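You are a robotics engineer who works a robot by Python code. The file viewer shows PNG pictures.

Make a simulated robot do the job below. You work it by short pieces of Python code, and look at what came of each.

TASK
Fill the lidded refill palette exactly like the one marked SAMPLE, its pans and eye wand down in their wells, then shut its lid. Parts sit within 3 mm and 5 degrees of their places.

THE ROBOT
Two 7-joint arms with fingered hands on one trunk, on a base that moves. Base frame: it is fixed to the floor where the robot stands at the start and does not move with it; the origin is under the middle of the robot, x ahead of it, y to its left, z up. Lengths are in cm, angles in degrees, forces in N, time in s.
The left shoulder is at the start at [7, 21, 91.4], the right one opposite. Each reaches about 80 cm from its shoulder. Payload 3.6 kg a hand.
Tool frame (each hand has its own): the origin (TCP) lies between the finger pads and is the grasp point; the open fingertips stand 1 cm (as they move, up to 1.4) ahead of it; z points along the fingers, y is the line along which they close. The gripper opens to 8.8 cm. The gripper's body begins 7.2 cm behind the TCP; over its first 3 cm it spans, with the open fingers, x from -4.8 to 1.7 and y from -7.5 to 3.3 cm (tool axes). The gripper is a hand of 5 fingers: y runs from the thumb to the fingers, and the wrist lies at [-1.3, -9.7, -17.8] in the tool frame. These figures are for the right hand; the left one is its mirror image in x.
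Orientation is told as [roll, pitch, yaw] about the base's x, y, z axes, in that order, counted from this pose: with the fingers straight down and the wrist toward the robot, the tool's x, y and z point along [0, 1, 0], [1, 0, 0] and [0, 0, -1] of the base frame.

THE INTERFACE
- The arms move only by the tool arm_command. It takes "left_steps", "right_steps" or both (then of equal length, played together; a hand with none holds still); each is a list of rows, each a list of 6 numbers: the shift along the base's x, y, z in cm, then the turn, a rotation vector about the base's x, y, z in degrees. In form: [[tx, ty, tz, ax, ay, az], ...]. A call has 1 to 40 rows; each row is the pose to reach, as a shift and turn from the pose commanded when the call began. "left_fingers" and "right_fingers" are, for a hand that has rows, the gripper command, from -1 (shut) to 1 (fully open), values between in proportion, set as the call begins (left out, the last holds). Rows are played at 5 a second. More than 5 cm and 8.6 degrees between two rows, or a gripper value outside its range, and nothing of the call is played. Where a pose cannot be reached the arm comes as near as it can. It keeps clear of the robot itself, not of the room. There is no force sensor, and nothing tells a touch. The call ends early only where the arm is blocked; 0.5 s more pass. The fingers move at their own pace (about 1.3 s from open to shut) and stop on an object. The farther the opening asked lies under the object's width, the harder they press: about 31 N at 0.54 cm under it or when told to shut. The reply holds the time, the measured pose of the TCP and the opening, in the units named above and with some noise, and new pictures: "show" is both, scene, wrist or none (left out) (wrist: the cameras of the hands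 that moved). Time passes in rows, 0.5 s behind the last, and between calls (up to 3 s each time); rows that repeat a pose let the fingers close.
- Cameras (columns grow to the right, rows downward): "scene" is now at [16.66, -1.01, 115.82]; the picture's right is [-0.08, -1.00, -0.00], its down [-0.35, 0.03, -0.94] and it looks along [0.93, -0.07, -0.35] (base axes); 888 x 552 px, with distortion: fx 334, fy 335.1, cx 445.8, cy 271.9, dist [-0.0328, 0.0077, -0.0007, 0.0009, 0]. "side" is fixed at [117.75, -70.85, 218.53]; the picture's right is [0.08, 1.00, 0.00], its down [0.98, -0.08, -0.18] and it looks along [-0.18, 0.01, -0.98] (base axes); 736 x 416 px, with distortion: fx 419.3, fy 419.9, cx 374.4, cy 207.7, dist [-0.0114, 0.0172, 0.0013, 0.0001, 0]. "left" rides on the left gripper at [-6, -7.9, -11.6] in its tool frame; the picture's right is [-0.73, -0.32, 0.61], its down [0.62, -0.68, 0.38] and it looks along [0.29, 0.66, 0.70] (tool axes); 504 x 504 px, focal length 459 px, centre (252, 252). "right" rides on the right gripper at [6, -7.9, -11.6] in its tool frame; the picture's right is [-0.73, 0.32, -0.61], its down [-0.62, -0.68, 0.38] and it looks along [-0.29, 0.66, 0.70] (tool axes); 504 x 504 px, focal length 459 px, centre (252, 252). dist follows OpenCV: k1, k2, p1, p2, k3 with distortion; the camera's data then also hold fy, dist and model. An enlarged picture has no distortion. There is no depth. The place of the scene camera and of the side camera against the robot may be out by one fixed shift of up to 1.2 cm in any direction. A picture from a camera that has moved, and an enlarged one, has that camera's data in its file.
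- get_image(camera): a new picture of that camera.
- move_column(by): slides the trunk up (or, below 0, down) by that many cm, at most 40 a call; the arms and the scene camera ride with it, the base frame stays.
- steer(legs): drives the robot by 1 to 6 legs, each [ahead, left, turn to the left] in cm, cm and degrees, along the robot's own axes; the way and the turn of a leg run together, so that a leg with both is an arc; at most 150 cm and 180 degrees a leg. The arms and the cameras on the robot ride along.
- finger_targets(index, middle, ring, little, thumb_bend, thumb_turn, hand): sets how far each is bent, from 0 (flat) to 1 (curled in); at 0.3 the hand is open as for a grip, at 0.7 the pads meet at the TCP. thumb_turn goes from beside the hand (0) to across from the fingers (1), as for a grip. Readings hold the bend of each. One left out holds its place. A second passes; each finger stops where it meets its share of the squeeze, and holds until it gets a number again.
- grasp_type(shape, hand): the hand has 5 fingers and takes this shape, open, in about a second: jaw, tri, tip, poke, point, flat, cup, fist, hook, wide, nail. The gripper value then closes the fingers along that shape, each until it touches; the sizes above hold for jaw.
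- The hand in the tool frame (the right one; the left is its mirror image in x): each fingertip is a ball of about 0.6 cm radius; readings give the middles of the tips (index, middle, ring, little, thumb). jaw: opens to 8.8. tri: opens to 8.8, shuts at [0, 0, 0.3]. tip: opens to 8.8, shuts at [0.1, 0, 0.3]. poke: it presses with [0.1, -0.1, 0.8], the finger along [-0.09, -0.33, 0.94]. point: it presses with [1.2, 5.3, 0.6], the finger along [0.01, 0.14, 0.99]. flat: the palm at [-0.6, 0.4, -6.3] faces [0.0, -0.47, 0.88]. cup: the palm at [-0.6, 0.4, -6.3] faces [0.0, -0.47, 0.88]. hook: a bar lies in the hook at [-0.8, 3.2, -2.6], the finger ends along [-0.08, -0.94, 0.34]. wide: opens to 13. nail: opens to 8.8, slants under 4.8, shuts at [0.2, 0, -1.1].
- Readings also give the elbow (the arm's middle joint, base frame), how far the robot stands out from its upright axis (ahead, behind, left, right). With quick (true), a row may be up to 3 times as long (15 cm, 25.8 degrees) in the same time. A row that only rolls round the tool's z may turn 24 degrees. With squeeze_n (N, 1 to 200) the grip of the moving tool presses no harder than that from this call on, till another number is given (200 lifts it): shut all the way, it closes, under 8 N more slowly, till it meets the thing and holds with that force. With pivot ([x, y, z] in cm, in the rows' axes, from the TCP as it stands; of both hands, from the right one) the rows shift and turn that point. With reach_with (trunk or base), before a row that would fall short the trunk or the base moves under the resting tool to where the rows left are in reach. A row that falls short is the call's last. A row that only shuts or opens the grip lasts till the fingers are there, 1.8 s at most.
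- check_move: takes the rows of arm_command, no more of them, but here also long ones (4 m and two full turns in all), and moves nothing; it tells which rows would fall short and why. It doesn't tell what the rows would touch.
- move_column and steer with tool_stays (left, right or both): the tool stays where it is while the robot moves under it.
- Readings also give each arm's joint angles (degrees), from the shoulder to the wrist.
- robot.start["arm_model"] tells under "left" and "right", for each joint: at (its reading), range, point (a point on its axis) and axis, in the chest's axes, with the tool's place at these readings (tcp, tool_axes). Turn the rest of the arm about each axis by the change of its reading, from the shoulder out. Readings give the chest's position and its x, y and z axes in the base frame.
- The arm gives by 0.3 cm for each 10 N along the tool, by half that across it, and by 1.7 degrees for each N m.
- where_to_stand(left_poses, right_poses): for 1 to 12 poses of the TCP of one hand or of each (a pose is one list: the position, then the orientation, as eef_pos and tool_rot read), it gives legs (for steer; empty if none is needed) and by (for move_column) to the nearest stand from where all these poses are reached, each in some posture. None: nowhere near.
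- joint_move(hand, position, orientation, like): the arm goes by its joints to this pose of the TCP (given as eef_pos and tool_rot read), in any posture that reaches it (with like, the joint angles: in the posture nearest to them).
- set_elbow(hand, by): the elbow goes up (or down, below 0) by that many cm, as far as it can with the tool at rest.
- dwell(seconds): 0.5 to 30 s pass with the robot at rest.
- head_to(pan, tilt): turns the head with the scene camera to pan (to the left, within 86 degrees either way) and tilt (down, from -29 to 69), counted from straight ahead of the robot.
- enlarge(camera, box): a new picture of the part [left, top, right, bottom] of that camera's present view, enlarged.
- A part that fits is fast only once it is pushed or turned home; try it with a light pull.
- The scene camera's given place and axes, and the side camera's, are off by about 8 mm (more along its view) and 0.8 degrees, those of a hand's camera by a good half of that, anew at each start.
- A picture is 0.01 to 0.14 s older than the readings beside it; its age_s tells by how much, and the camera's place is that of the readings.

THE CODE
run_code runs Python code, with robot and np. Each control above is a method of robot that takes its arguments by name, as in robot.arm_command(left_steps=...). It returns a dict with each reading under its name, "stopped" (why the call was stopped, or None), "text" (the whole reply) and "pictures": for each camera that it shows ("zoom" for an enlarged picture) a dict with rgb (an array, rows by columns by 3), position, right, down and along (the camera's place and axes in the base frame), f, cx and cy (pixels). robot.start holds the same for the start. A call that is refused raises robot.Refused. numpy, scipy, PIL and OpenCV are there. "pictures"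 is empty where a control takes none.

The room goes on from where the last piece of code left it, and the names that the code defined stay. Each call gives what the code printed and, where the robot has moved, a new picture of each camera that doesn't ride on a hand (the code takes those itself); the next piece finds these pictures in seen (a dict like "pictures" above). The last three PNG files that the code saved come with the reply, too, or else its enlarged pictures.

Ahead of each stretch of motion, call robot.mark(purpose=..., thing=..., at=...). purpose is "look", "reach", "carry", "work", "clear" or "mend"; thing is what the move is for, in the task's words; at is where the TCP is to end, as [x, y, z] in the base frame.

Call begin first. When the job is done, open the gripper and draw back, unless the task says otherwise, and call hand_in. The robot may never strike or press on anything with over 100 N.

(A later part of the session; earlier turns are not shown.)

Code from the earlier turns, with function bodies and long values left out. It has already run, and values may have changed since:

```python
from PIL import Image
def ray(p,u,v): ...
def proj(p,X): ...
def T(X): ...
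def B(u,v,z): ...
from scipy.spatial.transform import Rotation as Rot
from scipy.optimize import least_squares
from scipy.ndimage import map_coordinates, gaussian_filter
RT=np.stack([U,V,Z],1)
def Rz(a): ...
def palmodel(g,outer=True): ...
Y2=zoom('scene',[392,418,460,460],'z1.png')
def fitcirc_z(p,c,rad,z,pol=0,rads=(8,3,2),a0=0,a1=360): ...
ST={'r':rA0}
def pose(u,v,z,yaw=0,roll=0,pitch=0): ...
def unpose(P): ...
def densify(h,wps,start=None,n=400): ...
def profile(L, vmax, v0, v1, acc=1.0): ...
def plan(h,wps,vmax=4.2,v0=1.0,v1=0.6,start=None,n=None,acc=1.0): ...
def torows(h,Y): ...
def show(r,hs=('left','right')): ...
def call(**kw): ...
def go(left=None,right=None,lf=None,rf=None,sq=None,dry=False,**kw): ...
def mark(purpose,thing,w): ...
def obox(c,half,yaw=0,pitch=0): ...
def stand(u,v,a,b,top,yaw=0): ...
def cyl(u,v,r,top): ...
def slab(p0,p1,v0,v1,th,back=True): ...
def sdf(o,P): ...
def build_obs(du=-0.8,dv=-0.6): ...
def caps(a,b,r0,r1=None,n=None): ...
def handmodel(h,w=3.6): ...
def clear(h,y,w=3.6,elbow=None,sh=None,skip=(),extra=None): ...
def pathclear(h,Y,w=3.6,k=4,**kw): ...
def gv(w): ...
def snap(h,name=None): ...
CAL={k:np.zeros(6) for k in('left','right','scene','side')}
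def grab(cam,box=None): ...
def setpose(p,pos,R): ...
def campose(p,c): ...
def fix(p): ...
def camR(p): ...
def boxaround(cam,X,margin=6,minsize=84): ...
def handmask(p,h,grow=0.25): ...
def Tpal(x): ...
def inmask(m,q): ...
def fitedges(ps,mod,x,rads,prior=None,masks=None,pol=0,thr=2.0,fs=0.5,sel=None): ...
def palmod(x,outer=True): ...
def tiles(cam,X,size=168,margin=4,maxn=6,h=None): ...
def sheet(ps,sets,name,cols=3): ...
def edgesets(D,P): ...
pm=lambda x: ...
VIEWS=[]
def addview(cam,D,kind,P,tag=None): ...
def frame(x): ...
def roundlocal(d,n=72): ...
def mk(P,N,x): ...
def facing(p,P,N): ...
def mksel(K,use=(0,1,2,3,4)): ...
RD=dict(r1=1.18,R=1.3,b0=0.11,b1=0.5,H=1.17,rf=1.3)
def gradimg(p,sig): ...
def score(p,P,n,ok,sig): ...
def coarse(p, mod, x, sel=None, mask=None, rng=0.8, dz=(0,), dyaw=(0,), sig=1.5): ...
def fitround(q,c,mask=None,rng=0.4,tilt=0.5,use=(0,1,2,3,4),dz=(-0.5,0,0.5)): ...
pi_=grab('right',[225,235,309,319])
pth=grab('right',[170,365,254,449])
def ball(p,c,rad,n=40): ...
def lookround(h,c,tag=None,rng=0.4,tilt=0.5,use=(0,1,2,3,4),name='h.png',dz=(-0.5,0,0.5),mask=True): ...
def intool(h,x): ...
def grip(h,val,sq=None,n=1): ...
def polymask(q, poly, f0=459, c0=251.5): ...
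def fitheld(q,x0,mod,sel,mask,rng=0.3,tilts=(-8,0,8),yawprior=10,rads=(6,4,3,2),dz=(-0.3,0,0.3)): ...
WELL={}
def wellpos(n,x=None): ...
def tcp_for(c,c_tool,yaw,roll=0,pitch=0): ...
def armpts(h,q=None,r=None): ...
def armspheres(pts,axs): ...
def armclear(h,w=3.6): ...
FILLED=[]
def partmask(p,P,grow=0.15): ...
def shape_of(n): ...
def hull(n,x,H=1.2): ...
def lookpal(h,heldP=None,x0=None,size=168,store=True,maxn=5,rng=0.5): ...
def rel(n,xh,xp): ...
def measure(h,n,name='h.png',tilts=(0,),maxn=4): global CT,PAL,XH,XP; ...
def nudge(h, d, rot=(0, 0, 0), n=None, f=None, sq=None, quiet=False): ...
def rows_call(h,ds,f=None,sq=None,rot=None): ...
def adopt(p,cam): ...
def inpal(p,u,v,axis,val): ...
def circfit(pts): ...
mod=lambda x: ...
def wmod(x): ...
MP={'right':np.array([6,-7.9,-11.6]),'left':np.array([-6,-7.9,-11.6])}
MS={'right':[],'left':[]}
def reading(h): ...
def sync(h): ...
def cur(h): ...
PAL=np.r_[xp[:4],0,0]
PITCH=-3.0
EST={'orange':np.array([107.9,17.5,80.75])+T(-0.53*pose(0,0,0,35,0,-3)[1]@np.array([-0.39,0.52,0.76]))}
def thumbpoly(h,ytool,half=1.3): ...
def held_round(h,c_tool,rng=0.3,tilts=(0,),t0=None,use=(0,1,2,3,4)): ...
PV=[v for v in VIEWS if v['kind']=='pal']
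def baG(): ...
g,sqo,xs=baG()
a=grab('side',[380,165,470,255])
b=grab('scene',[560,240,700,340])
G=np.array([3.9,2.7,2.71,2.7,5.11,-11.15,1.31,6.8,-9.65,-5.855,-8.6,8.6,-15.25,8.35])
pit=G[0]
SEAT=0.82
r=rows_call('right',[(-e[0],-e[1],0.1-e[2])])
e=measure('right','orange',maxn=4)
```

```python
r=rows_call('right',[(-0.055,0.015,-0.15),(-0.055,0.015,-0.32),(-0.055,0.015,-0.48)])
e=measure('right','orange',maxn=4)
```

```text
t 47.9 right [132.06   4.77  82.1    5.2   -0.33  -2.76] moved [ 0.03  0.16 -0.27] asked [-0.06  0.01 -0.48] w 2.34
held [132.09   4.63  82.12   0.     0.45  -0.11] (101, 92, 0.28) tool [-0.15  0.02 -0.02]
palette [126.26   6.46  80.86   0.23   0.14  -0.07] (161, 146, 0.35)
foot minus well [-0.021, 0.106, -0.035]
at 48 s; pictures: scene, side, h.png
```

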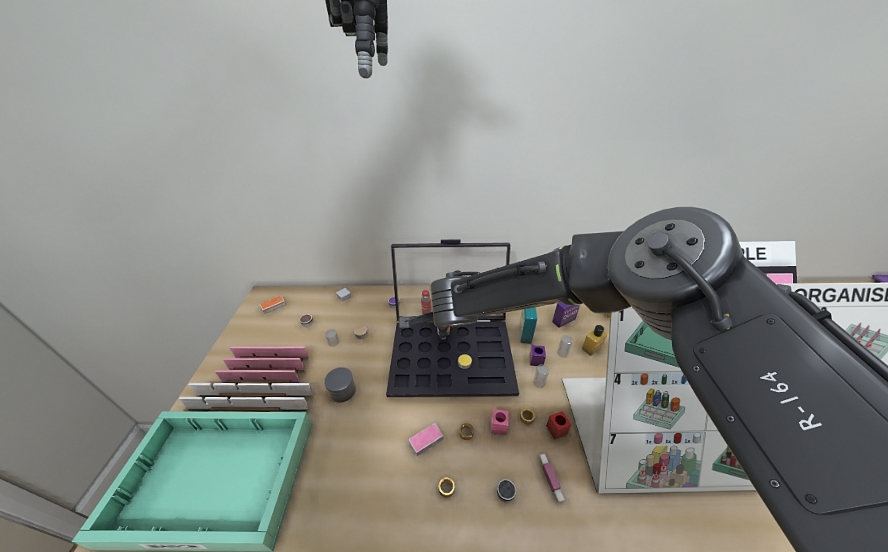

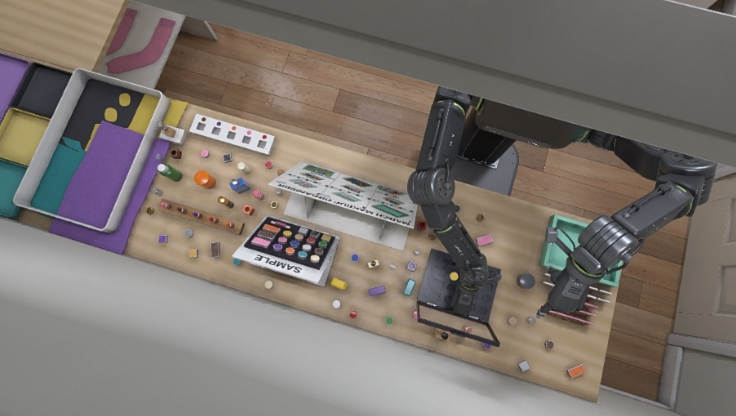

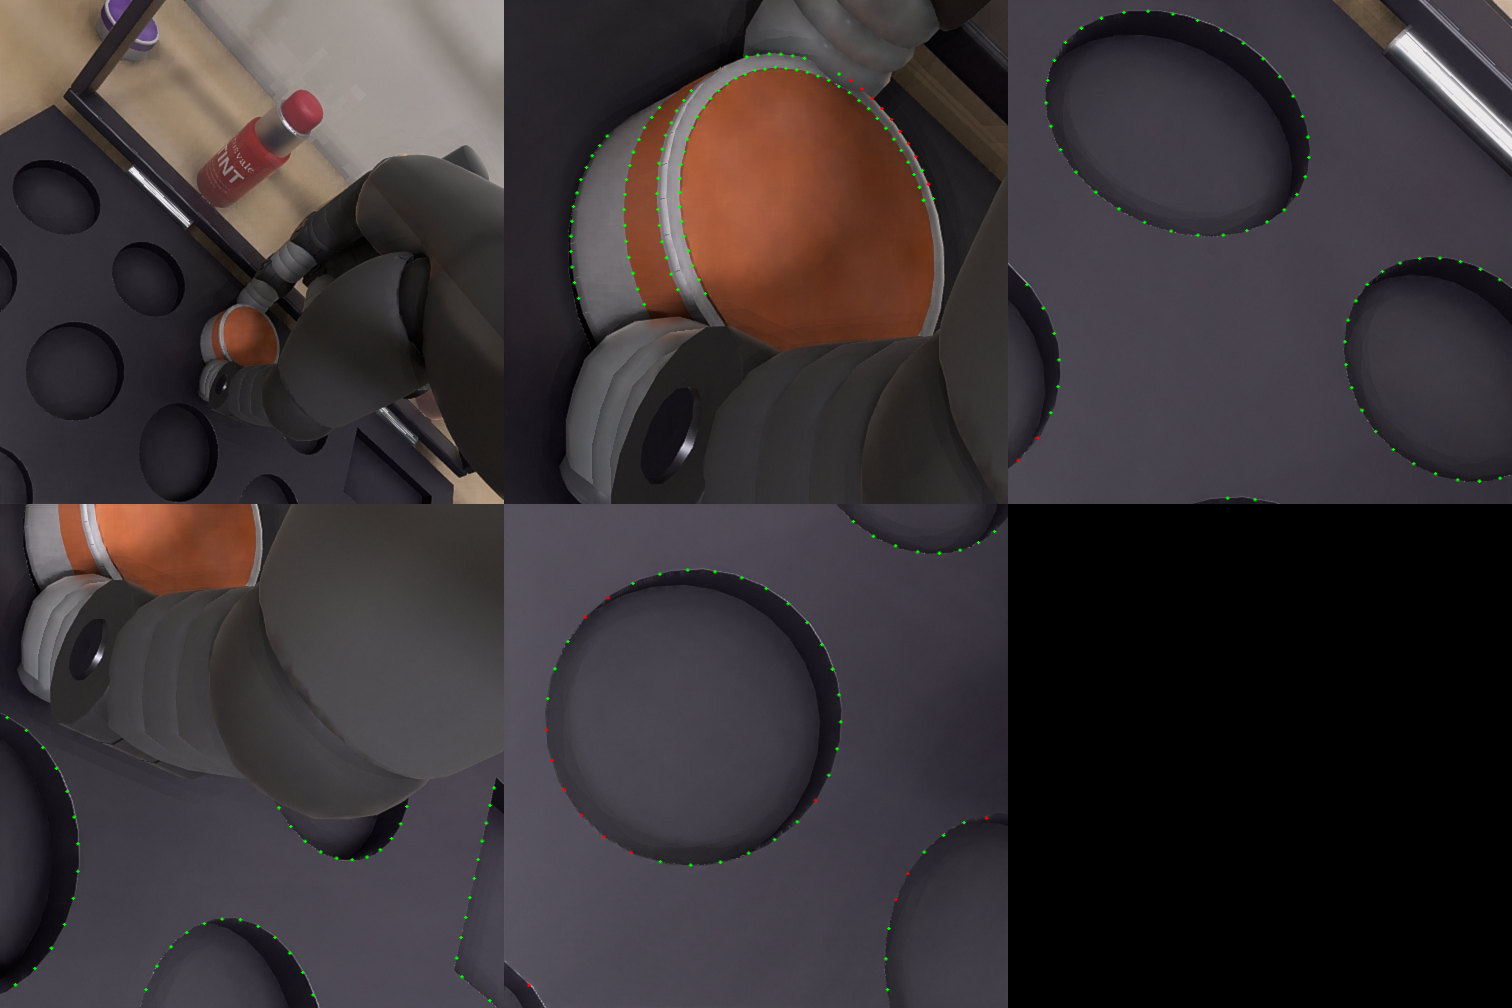

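```python
r=rows_call('right',[(0.01,-0.08,0.05),(0.02,-0.15,0.03)])
e=measure('right','orange',maxn=4)
```

```text
t 48.7 right [132.06   4.71  82.17   5.19  -0.36  -2.58] moved [-0.   -0.06  0.07] asked [ 0.02 -0.15  0.03] w 2.39
held [132.09   4.6   82.19   0.     1.09   0.13] (106, 98, 0.31) tool [-0.12  0.02 -0.02]
palette [126.26   6.49  80.92   0.26   0.04  -0.11] (185, 167, 0.44)
foot minus well [-0.035, 0.056, -0.042]
at 49 s; pictures: scene, side, h.png
```

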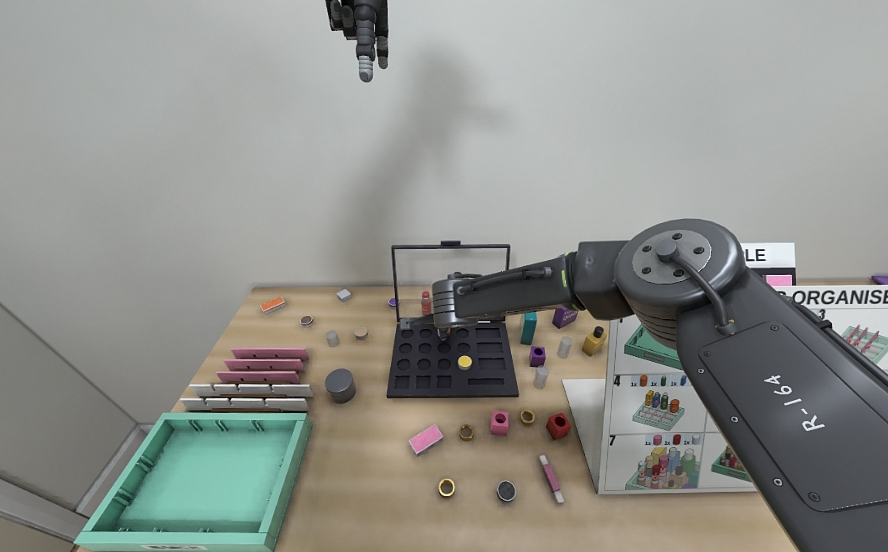

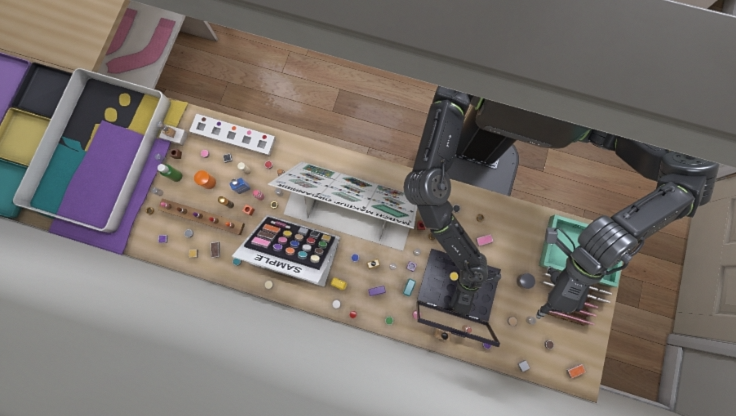

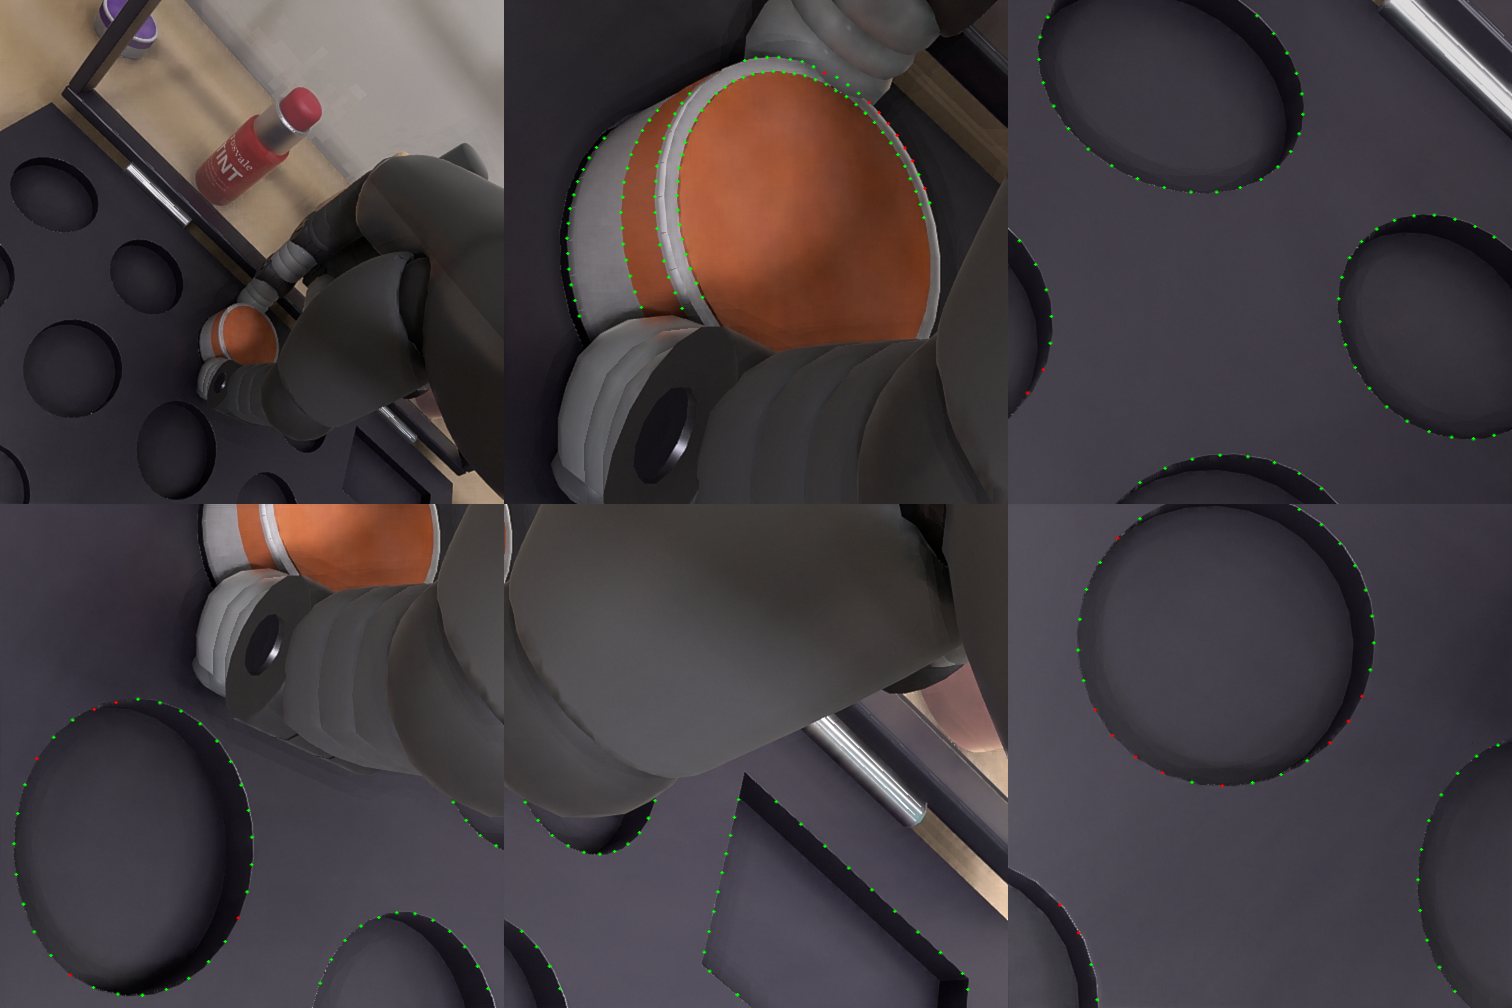

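```python
mark('clear','orange round pan',wellpos('orange')+[0,0,1.3])
r=grip('right',gv(3.7))
SEATED={}
def seated_round(h,n,name='h.png',maxn=4):
    global PAL
    P,N,K=roundlocal(RD);mod=lambda x:mk(P,N,x);x0=np.r_[wellpos(n)+[0,0,SEAT],0,0,0]
    q=grab(h,boxaround(h,mod(x0)[0],12));tp=ST['r'][h+'_fingertips']
    m=polymask(q,thumbpoly(h,tp[4][1]+1.75)) if np.linalg.norm(cur(h)[0]-B(*x0[:3]))<1.5 else handmask(q,h,0.1)
    xh,D,st=fitheld(q,x0,mod,mksel(K,(0,2,3)),m,0.3,(-6,0,6))
    xp,ps,sets=lookpal(h,hull(n,xh),maxn=maxn);PAL=np.r_[xp[:4],0,0]
    o,R=Tpal(xp);L=R.T@(frame(xh)[0]-o)-WELL[n];print(n,'top minus well',np.round(L,3).tolist(),'tilt',xh[4:]-xp[4:],st);SEATED[n]=(h,L,unpose(cur(h))[3])
    sheet([grab(h),q],[[]]+edgesets(D,mod(xh)[0]),name)
seated_round('right','orange');armclear('right')
```

```text
t 50.6 w 3.69 tips [0.11, 1.94, 0.27] [0.03, -2.64, 0.2] [132.01   4.53  82.06   5.21  -0.35  -2.67]
palette [126.25   6.37  81.02   0.25   0.1    0.03] (195, 180, 0.35)
orange top minus well [-0.029, 0.061, 0.848] tilt [-0.13 -0.45] (128, 128, 0.23)
right arm [(4.1, 'card', 'fore'), (6.9, 'card', 'elbow')] hand [(0.73, 'palette', 'index'), (1.25, 'lidwin', 'tips'), (2.53, 'table', 'index')]
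at 51 s; pictures: scene, side, h.png
```

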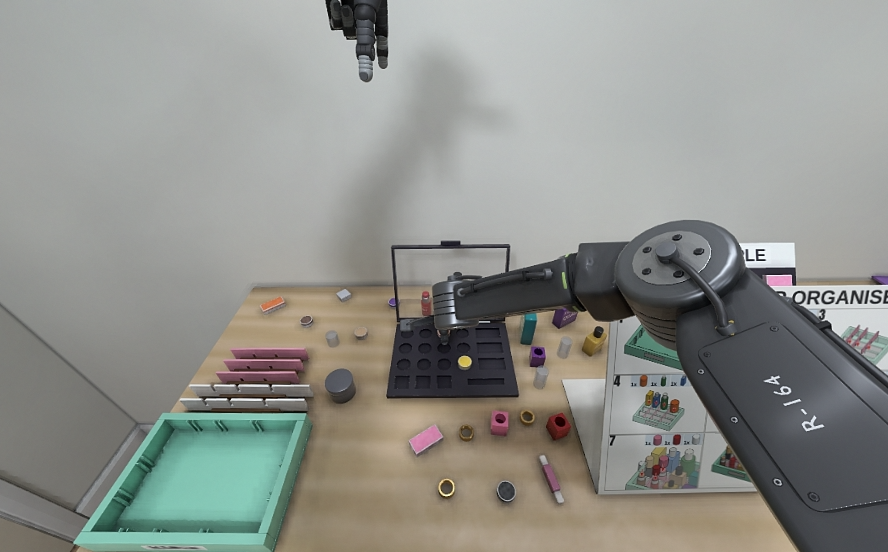

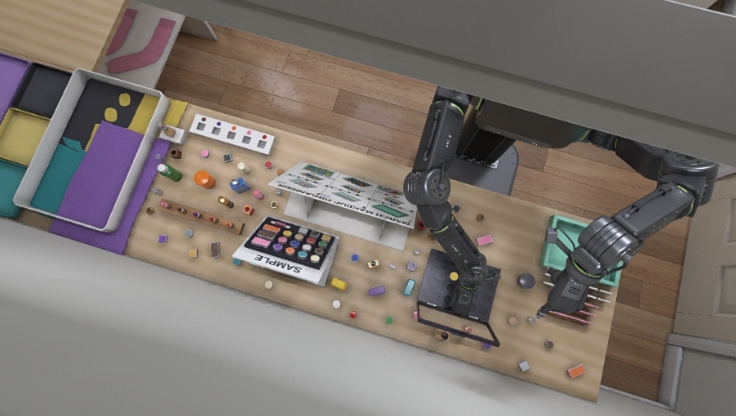

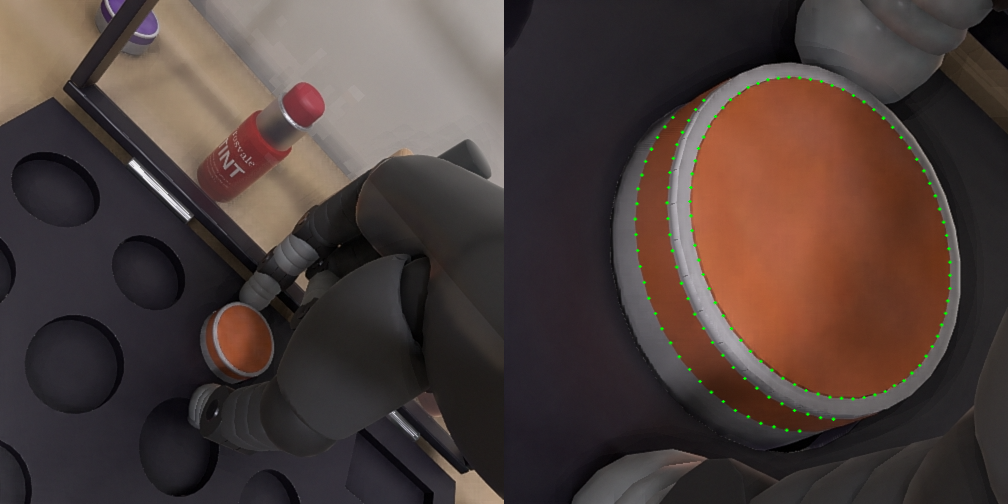

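```python
FILLED.append('orange');HB=1.3;SEAT=0.83
y=unpose(cur('right'))
WR=[(y[0]-0.1,y[1],y[2]+2.5,*y[3:]),(126,2,96,5,0,-6),(116,-8,113,5,0,-15),(111,-24,118,5,0,-22)]
WL=[(122,12,126,-3),(114,12,116,-7),(109.5,10,107,-10,0,-2)]
Y=go(right=WR,left=WL,dry=True);pathclear('right',Y['right'],4)
mark('reach','pink oblong pan',(110,7.3,81.4))
r=go(right=WR,left=WL,lf=gv(4.0),v0=0.7,v1=1.0);armclear('right');armclear('left')
xl,ps,sets=lookpal('left',maxn=3,rng=1.0)
sheet([grab('left')]+ps,[[]]+sets,'h.png',2)
```

```text
18 rows; every row is in reach
right clearance [(1.33, 'lidwin', 'tips', 0), (1.69, 'palette', 'index', 0), (2.98, 'lipstick', 'index', 0), (3.49, 'table', 'index', 0)]
left [109.35  10.14 107.01  -9.94   0.02  -2.07] w 4.02 elbow [ 93.7   40.43 134.25] q [144.8, 34.7, -118.8, 136.4, 84.0, -61.6, 92.8]
right [111.01 -23.86 117.86   4.7    0.39 -21.86] w 3.73 elbow [ 79.45 -47.58 117.89] q [145.9, 84.1, -104.2, 136.7, 80.2, -74.6, 50.6]
t 55.9 chest [ 69.67   3.85 113.39] stopped None
right arm [(28.9, 'card', 'fore'), (31.3, 'card', 'elbow')] hand [(9.0, 'palette', 'tips'), (9.0, 'table', 'tips'), (11.78, 'card', 'tips')]
left arm [(30.2, 'tray', 'upper'), (32.3, 'table', 'upper')] hand [(9.0, 'palette', 'tips'), (9.0, 'table', 'tips'), (25.57, 'jar', 'tips')]
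palette [126.02   6.46  81.5   -0.3    0.24  -0.15] (986, 986, 0.13)
at 56 s; pictures: scene, side, h.png
```

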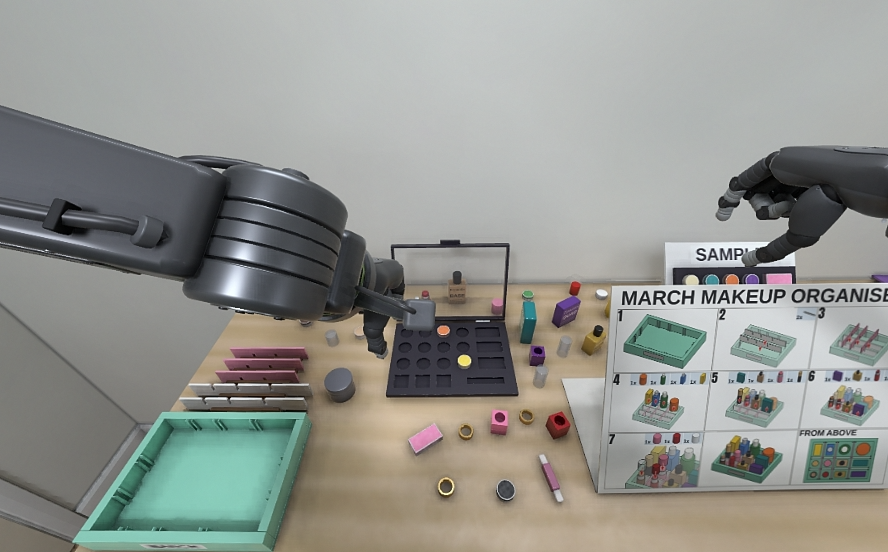

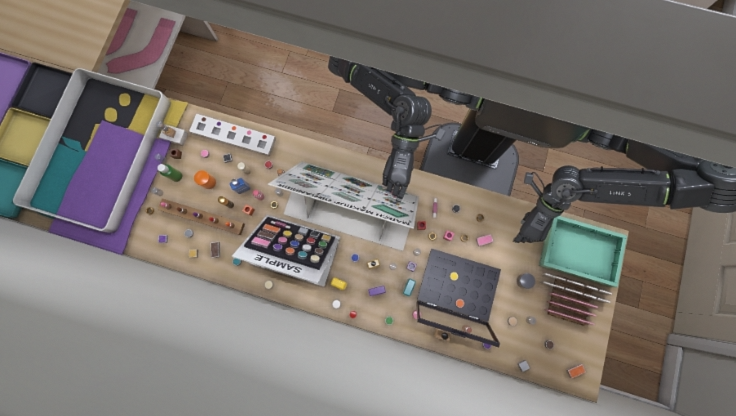

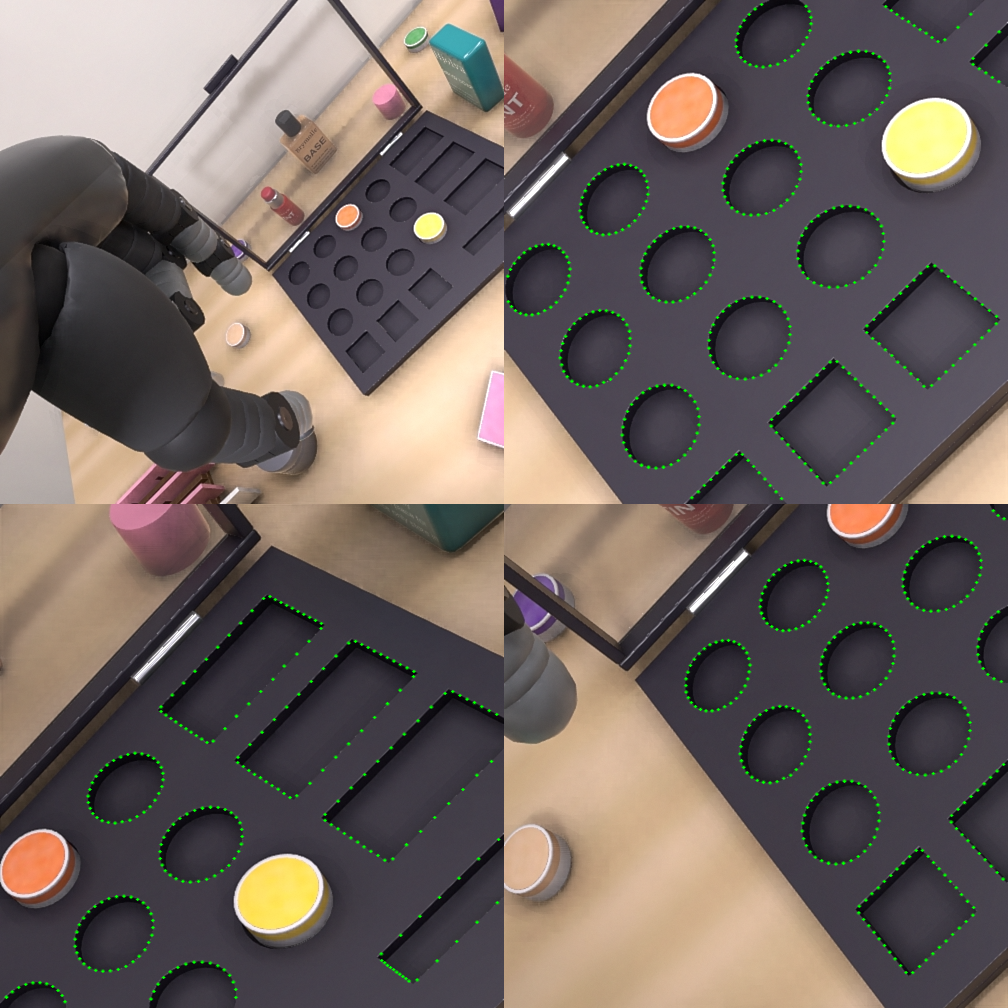

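```python
CAL['left'][:3]=0.45*np.array([0.011,0.18,0.984])
GT=np.array([0,-0.02,0.33])
EST['pinkrect']=np.array([109.95,7.45,81.15,33.5])
tg=tcp_for(EST['pinkrect'][:3]+[0,0,2.8],GT,33.5,0,PITCH)
W=[(109.8,8,92,20,0,PITCH),tg]
Y=go(left=W,dry=True);pathclear('left',Y['left'],4)
r=go(left=W);armclear('left')
def rectlocal(d,n=12):
    def rr(a,b,z,m):
        P=[];N=[]
        for s in(-1,1):
            for t in np.linspace(-1,1,int(b*6)): P.append([s*a/2,t*(b/2-m),z]);N.append([s,0,0])
            for t in np.linspace(-1,1,int(a*6)): P.append([t*(a/2-m),s*b/2,z]);N.append([0,s,0])
        return np.array(P,float),np.array(N,float)
    a,b=d['a'],d['b'];P0,N0=rr(a,b,0,0.3);S=[]
    for ins,z in((d['i0'],0),(d['i1'],-0.03),(0,-d['b0']),(0,-d['b1']),(0,-d['H'])): S.append(P0-N0*ins+[0,0,z])
    return np.vstack(S),np.vstack([N0]*5),np.repeat(np.arange(5),len(P0))
QD={'rect':dict(a=2.6,b=5.0,i0=0.14,i1=0.04,b0=0.25,b1=0.5,H=1.17),'sq':dict(a=2.6,b=2.6,i0=0.14,i1=0.04,b0=0.25,b1=0.5,H=1.17)}
P,N,K=rectlocal(QD['rect']);x0=np.r_[EST['pinkrect'],0,0]
q=grab('left',boxaround('left',mk(P,N,x0)[0],12));sel=mksel(K)(q,*mk(P,N,x0)[:2])
sheet([grab('left'),q,q],[[],[],[(proj(q,mk(P,N,x0)[0][sel]),(0,255,0))]],'h.png')
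```

```text
11 rows; every row is in reach
left clearance [(4.13, 'ring1', 'tips', 10), (4.78, 'table', 'index', 10), (5.24, 'ring2', 'tips', 10), (5.73, 'palette', 'index', 10)]
left [110.06   7.38  84.21  33.28   0.08  -3.29] w 4.02 elbow [105.99  21.9  122.76] q [111.4, -1.1, -132.6, 121.0, 68.6, -79.3, 158.8]
t 58.6 chest [ 69.74   3.84 113.59] stopped None
left arm [(17.1, 'ring1', 'fore'), (18.0, 'table', 'fore')] hand [(4.31, 'ring1', 'tips'), (4.72, 'table', 'index'), (5.11, 'ring2', 'tips')]
at 59 s; pictures: scene, side, h.png
```

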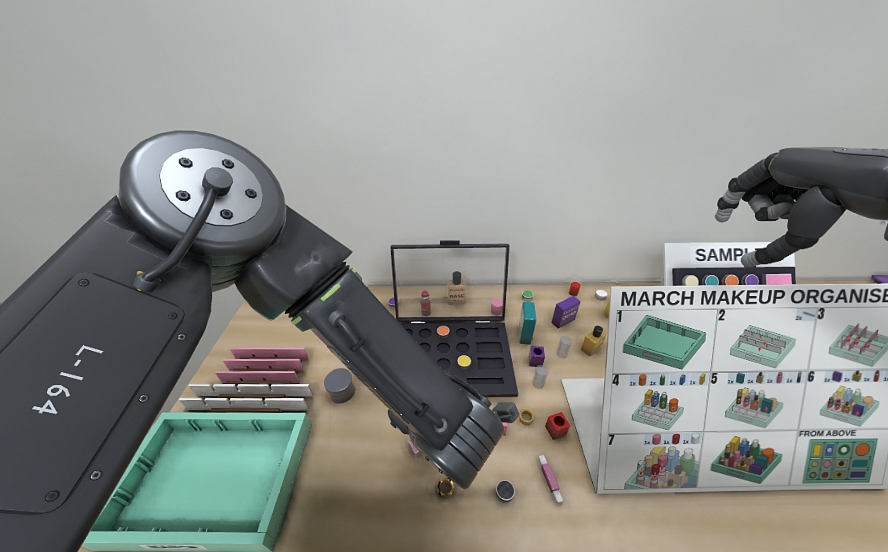

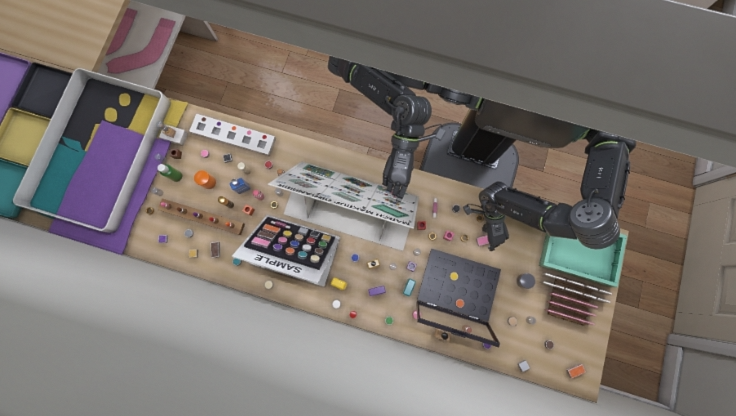

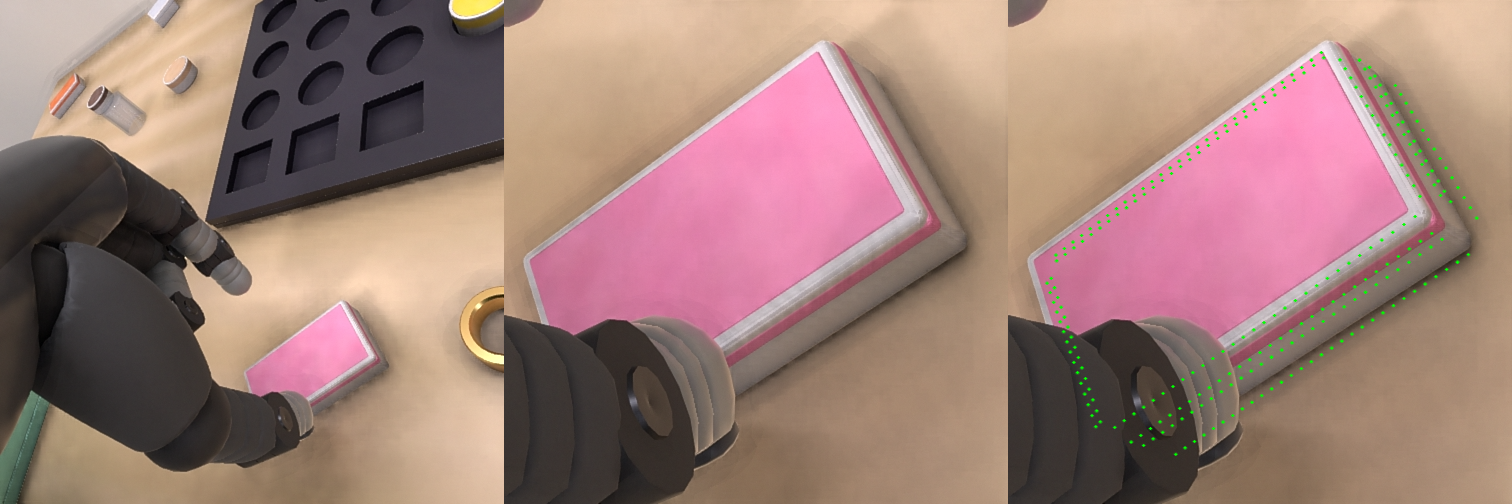

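```python
m=handmask(q,'left',0.05)
d=dict(QD['rect'],i0=0.12);P,N,K=rectlocal(d);mod=lambda x:mk(P,N,x)
x=coarse(q,mod,x0,mksel(K,(0,1)),m,0.4,(-0.4,-0.2,0,0.2,0.4),(-2,0,2),sig=1.5)
x,D,st=fitedges([q],mod,x,(4,3,2),sel=mksel(K,(0,)),masks=[m],prior=lambda x:x[4:]/0.3,thr=1);print(x,st)
def dd(z): return dict(a=2.6,b=5.0,i0=z[6],i1=z[7],b0=z[8],b1=z[9],H=z[10])
mod2=lambda z:mk(*rectlocal(dd(z))[:2],z[:6])
z,D,st=fitedges([q],mod2,np.r_[x,0.12,0.03,0.3,0.5,1.17],(4,3,2),sel=mksel(K),masks=[m],prior=lambda x:x[4:6]/0.3,thr=1);print(np.round(z,3).tolist(),st)
s_=edgesets(D,mod2(z)[0])
xl,ps,sets=lookpal('left',maxn=3,rng=0.6)
sheet([q]+ps,s_+sets,'h.png',2)
```

```text
[110.16   7.58  80.99  32.18   0.37  -0.15] (61, 61, 0.04)
[110.349, 7.965, 80.381, 32.305, 0.616, 0.267, 0.064, -0.059, 0.452, 0.704, 1.358] (178, 170, 0.08)
palette [126.25   6.52  81.14  -0.32   0.36  -0.12] (662, 662, 0.17)
at 59 s; pictures: h.png
```

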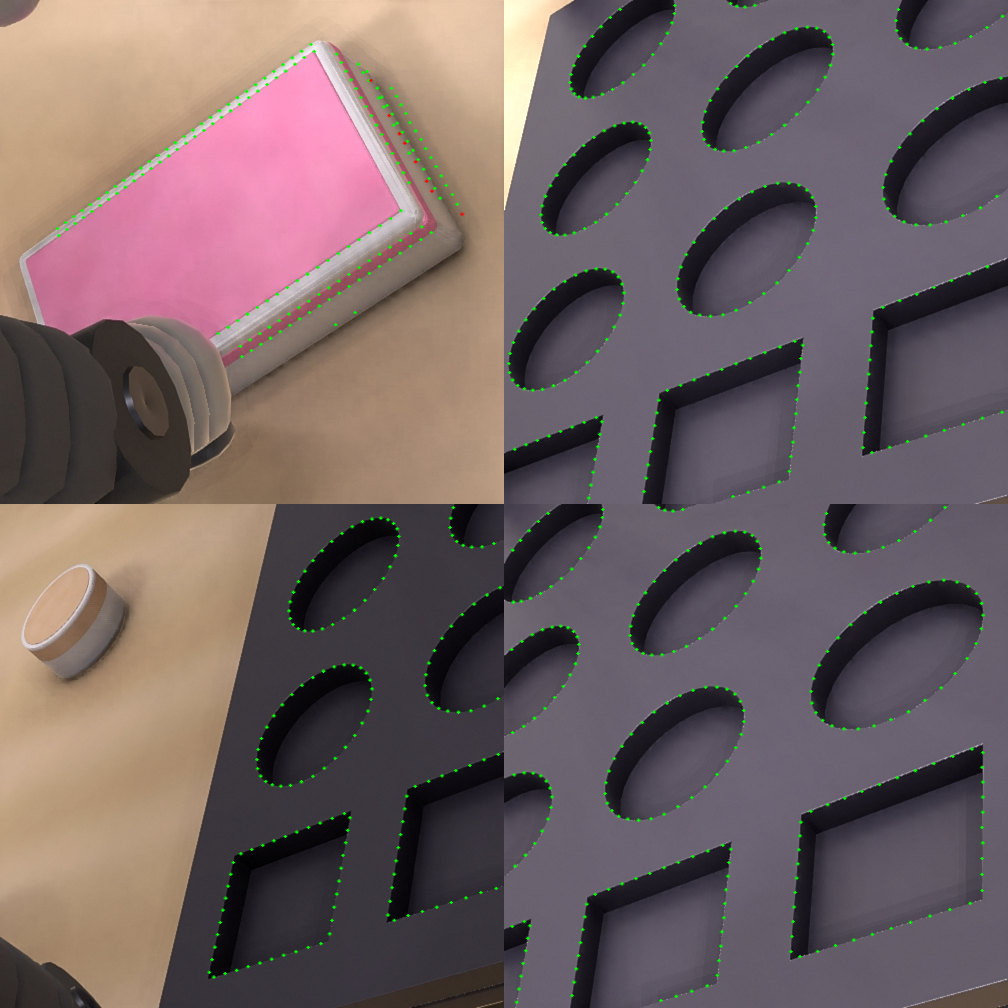

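```python
def tmask(h,q): return polymask(q,thumbpoly(h,ST['r'][h+'_fingertips'][4][1]+1.8))
m=tmask('left',q);y2=adopt(Y2,'scene')
P,N,K=rectlocal(dict(QD['rect'],i0=0.14));mod=lambda x:mk(P,N,x)
xa,Da,st=fitedges([q],mod,np.r_[110.1,7.5,81.1,32.2,0.36,-0.12],(5,3,2),sel=mksel(K,(0,)),masks=[m],prior=lambda x:(x[4:]-[.36,-.12])/0.2,thr=1);print(xa,st)
xb=coarse(y2,mod,np.r_[110.35,6.56,81.3,32,-0.54,0],mksel(K,(0,1)),None,0.4,(-1,-0.5,0,0.5,1),(-1,0,1),sig=1.5)
xb,Db,st=fitedges([y2],mod,xb,(5,3,2),sel=mksel(K,(0,)),prior=lambda x:(x[4:]-[-.54,0])/0.2,thr=1);print(xb,st)
for i0 in (0.12,0.13,0.14,0.15,0.16):
    Pi=rectlocal(dict(QD['rect'],i0=i0))[0];out=[]
    for D_,x_,t_ in((Da,xa,[.36,-.12]),(Db,xb,[-.54,0])):
        p_,e_,n_,ok_=D_[0];s=least_squares(lambda x:np.r_[((proj(p_,mk(Pi,N,x)[0])-e_)*n_).sum(1)[ok_]/0.2,(x[4:]-t_)/0.1],x_);out.append((round(s.cost,1),s.x))
    print(i0,out)
def prof(p,x,N0,P0,zs):
    o,R=frame(x);out=[]
    for z in zs:
        qq=proj(p,(P0+[0,0,-z])@R.T+o);out.append(np.mean([map_coordinates(p['rgb'][...,k].astype(float),[qq[:,1],qq[:,0]],order=1) for k in range(3)],1))
    return np.array(out)
zs=np.arange(-0.3,1.5,0.04);P0=np.array([[-1.3,t,0] for t in np.linspace(-2,-0.8,12)])
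pr=prof(q,xa,None,P0,zs)
print([(round(z,2),*np.round(c).astype(int).tolist()) for z,c in zip(zs,pr)])
```

```text
[110.08   7.44  81.23  32.24   0.46  -0.16] (57, 57, 0.04)
[110.56   6.62  80.97  31.67  -0.66   0.5 ] (90, 90, 0.08)
0.12 [(np.float64(3.2), array([110.16,   7.59,  80.99,  32.25,   0.49,  -0.17])), (np.float64(124.5), array([110.81,   6.65,  80.44,  31.52,  -0.98,   1.37]))]
0.13 [(np.float64(3.2), array([110.12,   7.51,  81.11,  32.25,   0.49,  -0.17])), (np.float64(63.1), array([110.68,   6.63,  80.71,  31.59,  -0.82,   0.96]))]
0.14 [(np.float64(3.2), array([110.08,   7.44,  81.23,  32.25,   0.49,  -0.17])), (np.float64(22.7), array([110.55,   6.62,  80.97,  31.67,  -0.66,   0.55]))]
0.15 [(np.float64(3.2), array([110.04,   7.37,  81.34,  32.25,   0.49,  -0.17])), (np.float64(4.8), array([110.43,   6.6 ,  81.24,  31.75,  -0.48,   0.14]))]
0.16 [(np.float64(3.2), array([110.01,   7.29,  81.46,  32.25,   0.49,  -0.17])), (np.float64(11.3), array([110.3 ,   6.59,  81.51,  31.83,  -0.29,  -0.28]))]
[(np.float64(-0.3), 186, 119, 146), (np.float64(-0.26), 207, 182, 192), (np.float64(-0.22), 197, 189, 192), (np.float64(-0.18), 200, 192, 196), (np.float64(-0.14), 198, 190, 195), (np.float64(-0.1), 192, 184, 188), (np.float64(-0.06), 193, 185, 188), (np.float64(-0.02), 178, 169, 171), (np.float64(0.02), 168, 158, 158), (np.float64(0.06), 172, 160, 158), (np.float64(0.1), 159, 145, 139), (np.float64(0.14), 148, 132, 122), (np.float64(0.18), 142, 124, 114), (np.float64(0.22), 149, 118, 113), (np.float64(0.26), 159, 98, 108), (np.float64(0.3), 151, 80, 95), (np.float64(0.34), 149, 80, 93), (np.float64(0.38), 147, 79, 92), (np.float64(0.42), 146, 78, 91), (np.float64(0.46), 141, 79, 89), (np.float64(0.5), 130, 89, 90), (np.float64(0.54), 132, 112, 104), (np.float64(0.58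), 130, 114, 104), (np.float64(0.62), 131, 115, 105), (np.float64(0.66), 132, 117, 105), (np.float64(0.7), 132, 116, 105), (np.float64(0.74), 131, 116, 104), (np.float64(0.78), 130, 115, 104), (np.float64(0.82), 129, 113, 102), (np.float64(0.86), 128, 113, 102), (np.float64(0.9), 126, 111, 101), (np.float64(0.94), 124, 110, 99), (np.float64(0.98), 122, 108, 98), (np.float64(1.02), 120, 106, 96), (np.float64(1.06), 117, 103, 94), (np.float64(1.1), 112, 99, 91), (np.float64(1.14), 107, 95, 87), (np.float64(1.18), 102, 90, 83), (np.float64(1.22), 99, 86, 77), (np.float64(1.26), 66, 54, 43), (np.float64(1.3), 70, 58, 47), (np.float64(1.34), 78, 65, 54), (np.float64(1.38), 92, 77, 64), (np.float64(1.42), 102, 86, 72), (np.float64(1.46), 110, 92, 77)]
at 59 s; pictures: none, as the robot has not moved
```

```python
P,N,K=rectlocal(dict(QD['rect'],i0=0.15));mod=lambda x:mk(P,N,x)
xa,Da,st=fitedges([q],mod,np.r_[110.04,7.37,81.34,32.25,0.49,-0.17],(3,2),sel=mksel(K,(0,)),masks=[m],prior=lambda x:(x[4:]-[.36,-.12])/0.2,thr=1)
mod2=lambda z:mk(*rectlocal(dict(a=2.6,b=5.0,i0=.15,i1=z[0],b0=z[1],b1=z[2],H=z[3]))[:2],xa)
z,D,st=fitedges([q],mod2,[0.04,0.24,0.5,1.22],(3,2),sel=mksel(K),masks=[m],thr=1);print(np.round(z,3).tolist(),st)
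for k in QD: QD[k].update(i0=0.15,i1=float(z[0]),b0=float(z[1]),b1=float(z[2]),H=float(z[3]))
li=grab('left',[195,235,279,319]);lt=grab('left',[250,365,334,449])
Image.fromarray(np.vstack([np.hstack([pi_['rgb'],li['rgb'][:,::-1]]),np.hstack([pth['rgb'],lt['rgb'][:,::-1]])])).save('h.png')
print(ST['r']['left_fingertips'],ST['r']['left_bend'])
```

```text
[0.036, 0.242, 0.482, 1.201] (169, 152, 0.08)
[[-0.01, 2.6, 0.25], [0.68, -0.33, -3.85], [2.12, -0.56, -4.57], [3.13, -0.73, -5.19], [0.03, -2.67, 0.23]] [0.52, 0.93, 0.95, 0.96, 0.5, 1.0]
at 59 s; pictures: h.png
```

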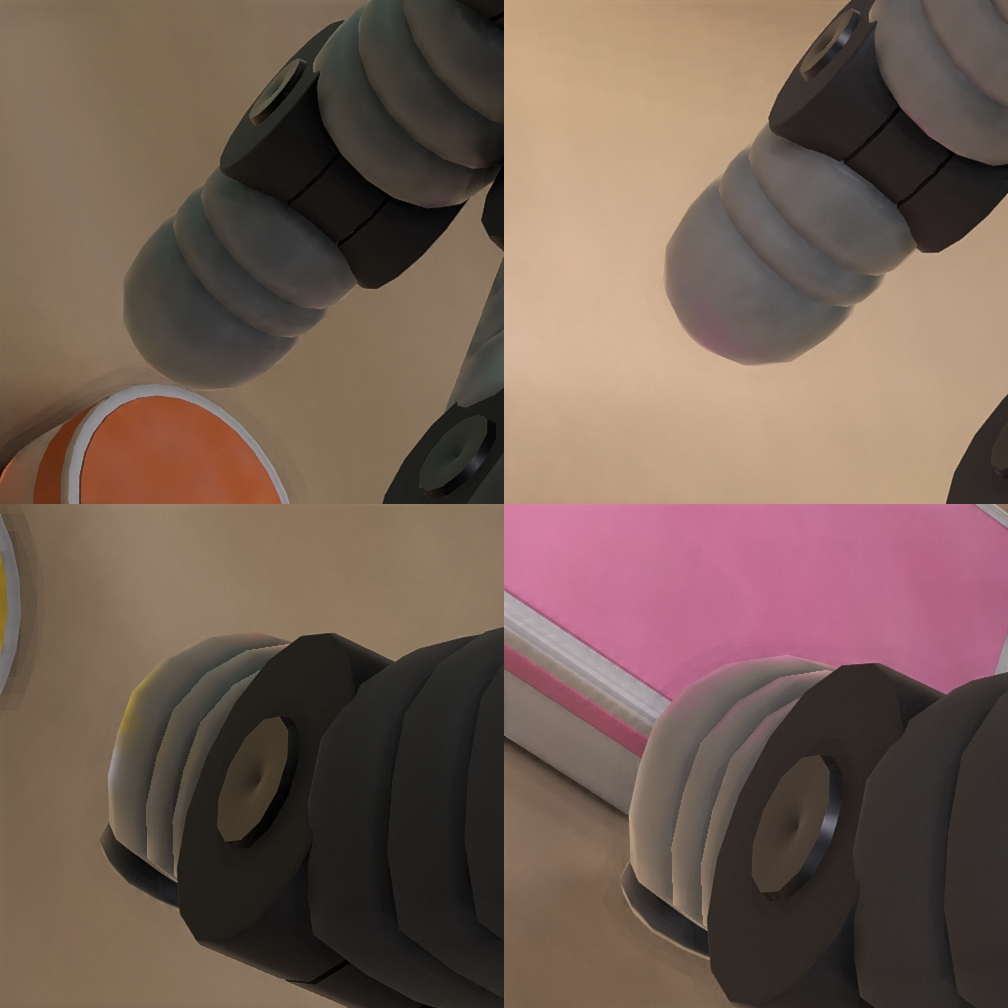

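```python
Mr=Rot.from_matrix(np.array([m_[0] for m_ in MS['right']])).mean().as_matrix();Ml=Rot.from_matrix(np.array([m_[0] for m_ in MS['left']])).mean().as_matrix()
print(Mr.T,Ml.T,np.mean([m_[1] for m_ in MS['right']],0),np.mean([m_[1] for m_ in MS['left']],0))
camr=fix(dict(cam='right',Rn=Mr,pn=MP['right'],f=459,cx=251.5,cy=251.5))
pr_=np.array([(225+212.5/6,235+300.5/6),(225+279.5/6,235+92.5/6),(170+257.5/6,365+274.5/6),(170+101.5/6,365+337.5/6)])-.5
dl=np.array([(6.4,-3.6),(7.7,-7),(6.2,7.1),(3.2,5.7)]);rng_=[17.9,16.5,13.1,14.7]
X3=np.array([ray(camr,*a)[0]+ray(camr,*a)[1]*t_ for a,t_ in zip(pr_,rng_)]);print(X3)
X3l=X3*[-1,1,1];pl_=pr_+dl;pl_[:,0]=503-pl_[:,0]
LV=[v for v in VIEWS if v['cam']=='left' and v['kind']=='pal']
def palin(v,c):
    # palette pose this view gives under mount correction c
    p0=v['D'][0][0];o0,R0_=np.array(p0['position']),camR(p0)
    if 'x' not in v:
        def f1(x):
            Pw=pm(x)[0];return np.concatenate([((proj(p,Pw[k])-e)*n).sum(1) for p,e,n,k in v['D']])
        v['x']=least_squares(f1,PAL,x_scale=0.1,loss='soft_l1').x
    o,R=Tpal(v['x']);o1,R1=campose(p0,c);A=R1@R0_.T;o2=o1+A@(o-o0);R2=RT.T@A@R
    return np.r_[T(o2),np.degrees(Rot.from_matrix(R2).as_rotvec())[[2,0,1]]]
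def f(c):
    cl=dict(f=459,cx=251.5,cy=251.5,Rn=Ml,pn=MP['left']);setpose(cl,*campose(cl,c))
    a=palin(LV[0],c);b=palin(LV[1],c)
    return np.r_[(proj(cl,X3l)-pl_).ravel()/0.8,(a-[126.35,6.6,81.17,0.3,0.1,-0.1])/[.15,.15,.15,.2,.12,.12],(b-[126.25,6.43,80.97,0.27,0.1,-0.05])/[.12,.12,.12,.2,.12,.12],c/[.5,.5,.5,.6,.6,.6]]
s=least_squares(f,CAL['left']);print(s.x,s.fun);CAL['left']=s.x.copy()
print(palin(LV[0],s.x),palin(LV[1],s.x))
def lookquad(h,n,x0,rng=0.4,dyaw=(-3,0,3),name='h.png',use=(0,1,2,3,4),tilt=0.3,dz=(-0.3,0,0.3)):
    P,N,K=rectlocal(QD[shape_of(n)]);mod=lambda x:mk(P,N,x);x0=np.r_[x0[:4],0,0]
    q=grab(h,boxaround(h,mod(x0)[0],14));m=tmask(h,q)
    x=coarse(q,mod,x0,mksel(K,use),m,rng,dz,dyaw,sig=1.5)
    x,D,st=fitedges([q],mod,x,(4,3,2),sel=mksel(K,use),masks=[m],prior=lambda x:x[4:]/tilt,thr=1);print(n,x,st)
    if name: sheet([q],edgesets(D,mod(x)[0]),name)
    return x,q,edgesets(D,mod(x)[0])[0]
x,q,s_=lookquad('left','pinkrect',[110.1,7.3,81.2,32.5])
```

```text
[[-0.73  0.32 -0.61]
 [-0.62 -0.68  0.38]
 [-0.29  0.66  0.7 ]] [[-0.73 -0.32  0.61]
 [ 0.62 -0.68  0.38]
 [ 0.29  0.66  0.7 ]] [  5.91  -7.84 -11.61] [ -5.98  -7.91 -11.66]
[[-0.01  2.78  0.72]
 [ 0.95  2.92 -0.98]
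 [ 0.73 -3.32 -1.14]
 [ 0.51 -3.26  0.62]]
[ 0.22  0.01  0.48 -0.34 -0.06 -0.42] [ 0.25 -0.62  0.53  0.65  0.05 -0.79 -0.56  0.9  -1.11 -0.29 -1.22 -0.42  0.11  0.52  0.33  0.63  0.19 -0.37  0.73 -0.58  0.44  0.02  0.96 -0.57 -0.1  -0.7 ]
[126.18   6.56  80.99   0.22   0.11  -0.04] [126.29   6.51  80.99   0.2    0.19  -0.12]
pinkrect [109.96   7.39  81.18  32.71   0.34  -0.03] (184, 180, 0.07)
at 59 s; pictures: h.png
```

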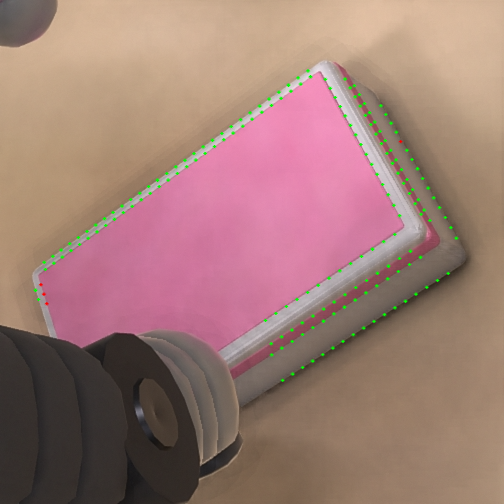

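```python
def held_quad(h,n,c_tool,yaw_rel=0,rng=0.3,tilts=(0,),use=(0,1,2,3,4),dyaw=(0,)):
    pos,R=cur(h);c=T(pos+R@np.array(c_tool));P,N,K=rectlocal(QD[shape_of(n)]);mod=lambda x:mk(P,N,x)
    x=np.r_[c,unpose(cur(h))[3]+yaw_rel,0,0];q=grab(h,boxaround(h,mod(x)[0],12));half=1.3 if abs(yaw_rel)<45 or shape_of(n)=='sq' else 2.5
    for it in range(2):
        m=polymask(q,thumbpoly(h,intool(h,x)[0][1],half))
        if it==0 and len(dyaw)>1: x=coarse(q,mod,x,mksel(K,use),m,rng,(0,),dyaw,sig=2)
        x,D,st=fitheld(q,x,mod,mksel(K,use),m,rng if it==0 else 0.06,tilts if it==0 else (0,),yawprior=0.05,dz=(-0.3,0,0.3) if it==0 else (0,))
    t=intool(h,x);print('held',x,st,'tool',t[0],'yaw in hand',round(x[3]-unpose(cur(h))[3],2))
    return x,t,q,edgesets(D,mod(x)[0])[0]
YR=0.
def held(h,n,c_tool,**kw):
    global YR
    if shape_of(n)=='round': return held_round(h,c_tool,**kw)
    out=held_quad(h,n,c_tool,YR,**kw);YR=out[0][3]-unpose(cur(h))[3];return out
GT=np.array([0,-0.02,0.3])
tg=tcp_for(x,GT,x[3],0,PITCH)
r=go(left=[tg],v0=0.9,v1=0.4,acc=0.5)
x,q1,s1_=lookquad('left','pinkrect',x,dyaw=(0,),name=None);print('before',intool('left',x)[0])
sheet([grab('left'),q1],[[],s1_],'h.png')
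```

```text
left [109.86   7.3   81.52  32.88  -0.25  -2.96] w 4.02 elbow [106.68  21.54 120.17] q [106.7, -1.6, -134.2, 119.3, 64.5, -79.8, 160.3]
t 59.8 chest [ 69.78   3.79 113.39] stopped None
pinkrect [109.89   7.35  81.21  32.86   0.45   0.28] (175, 175, 0.14)
before [0.03 0.04 0.31]
at 60 s; pictures: scene, side, h.png
```

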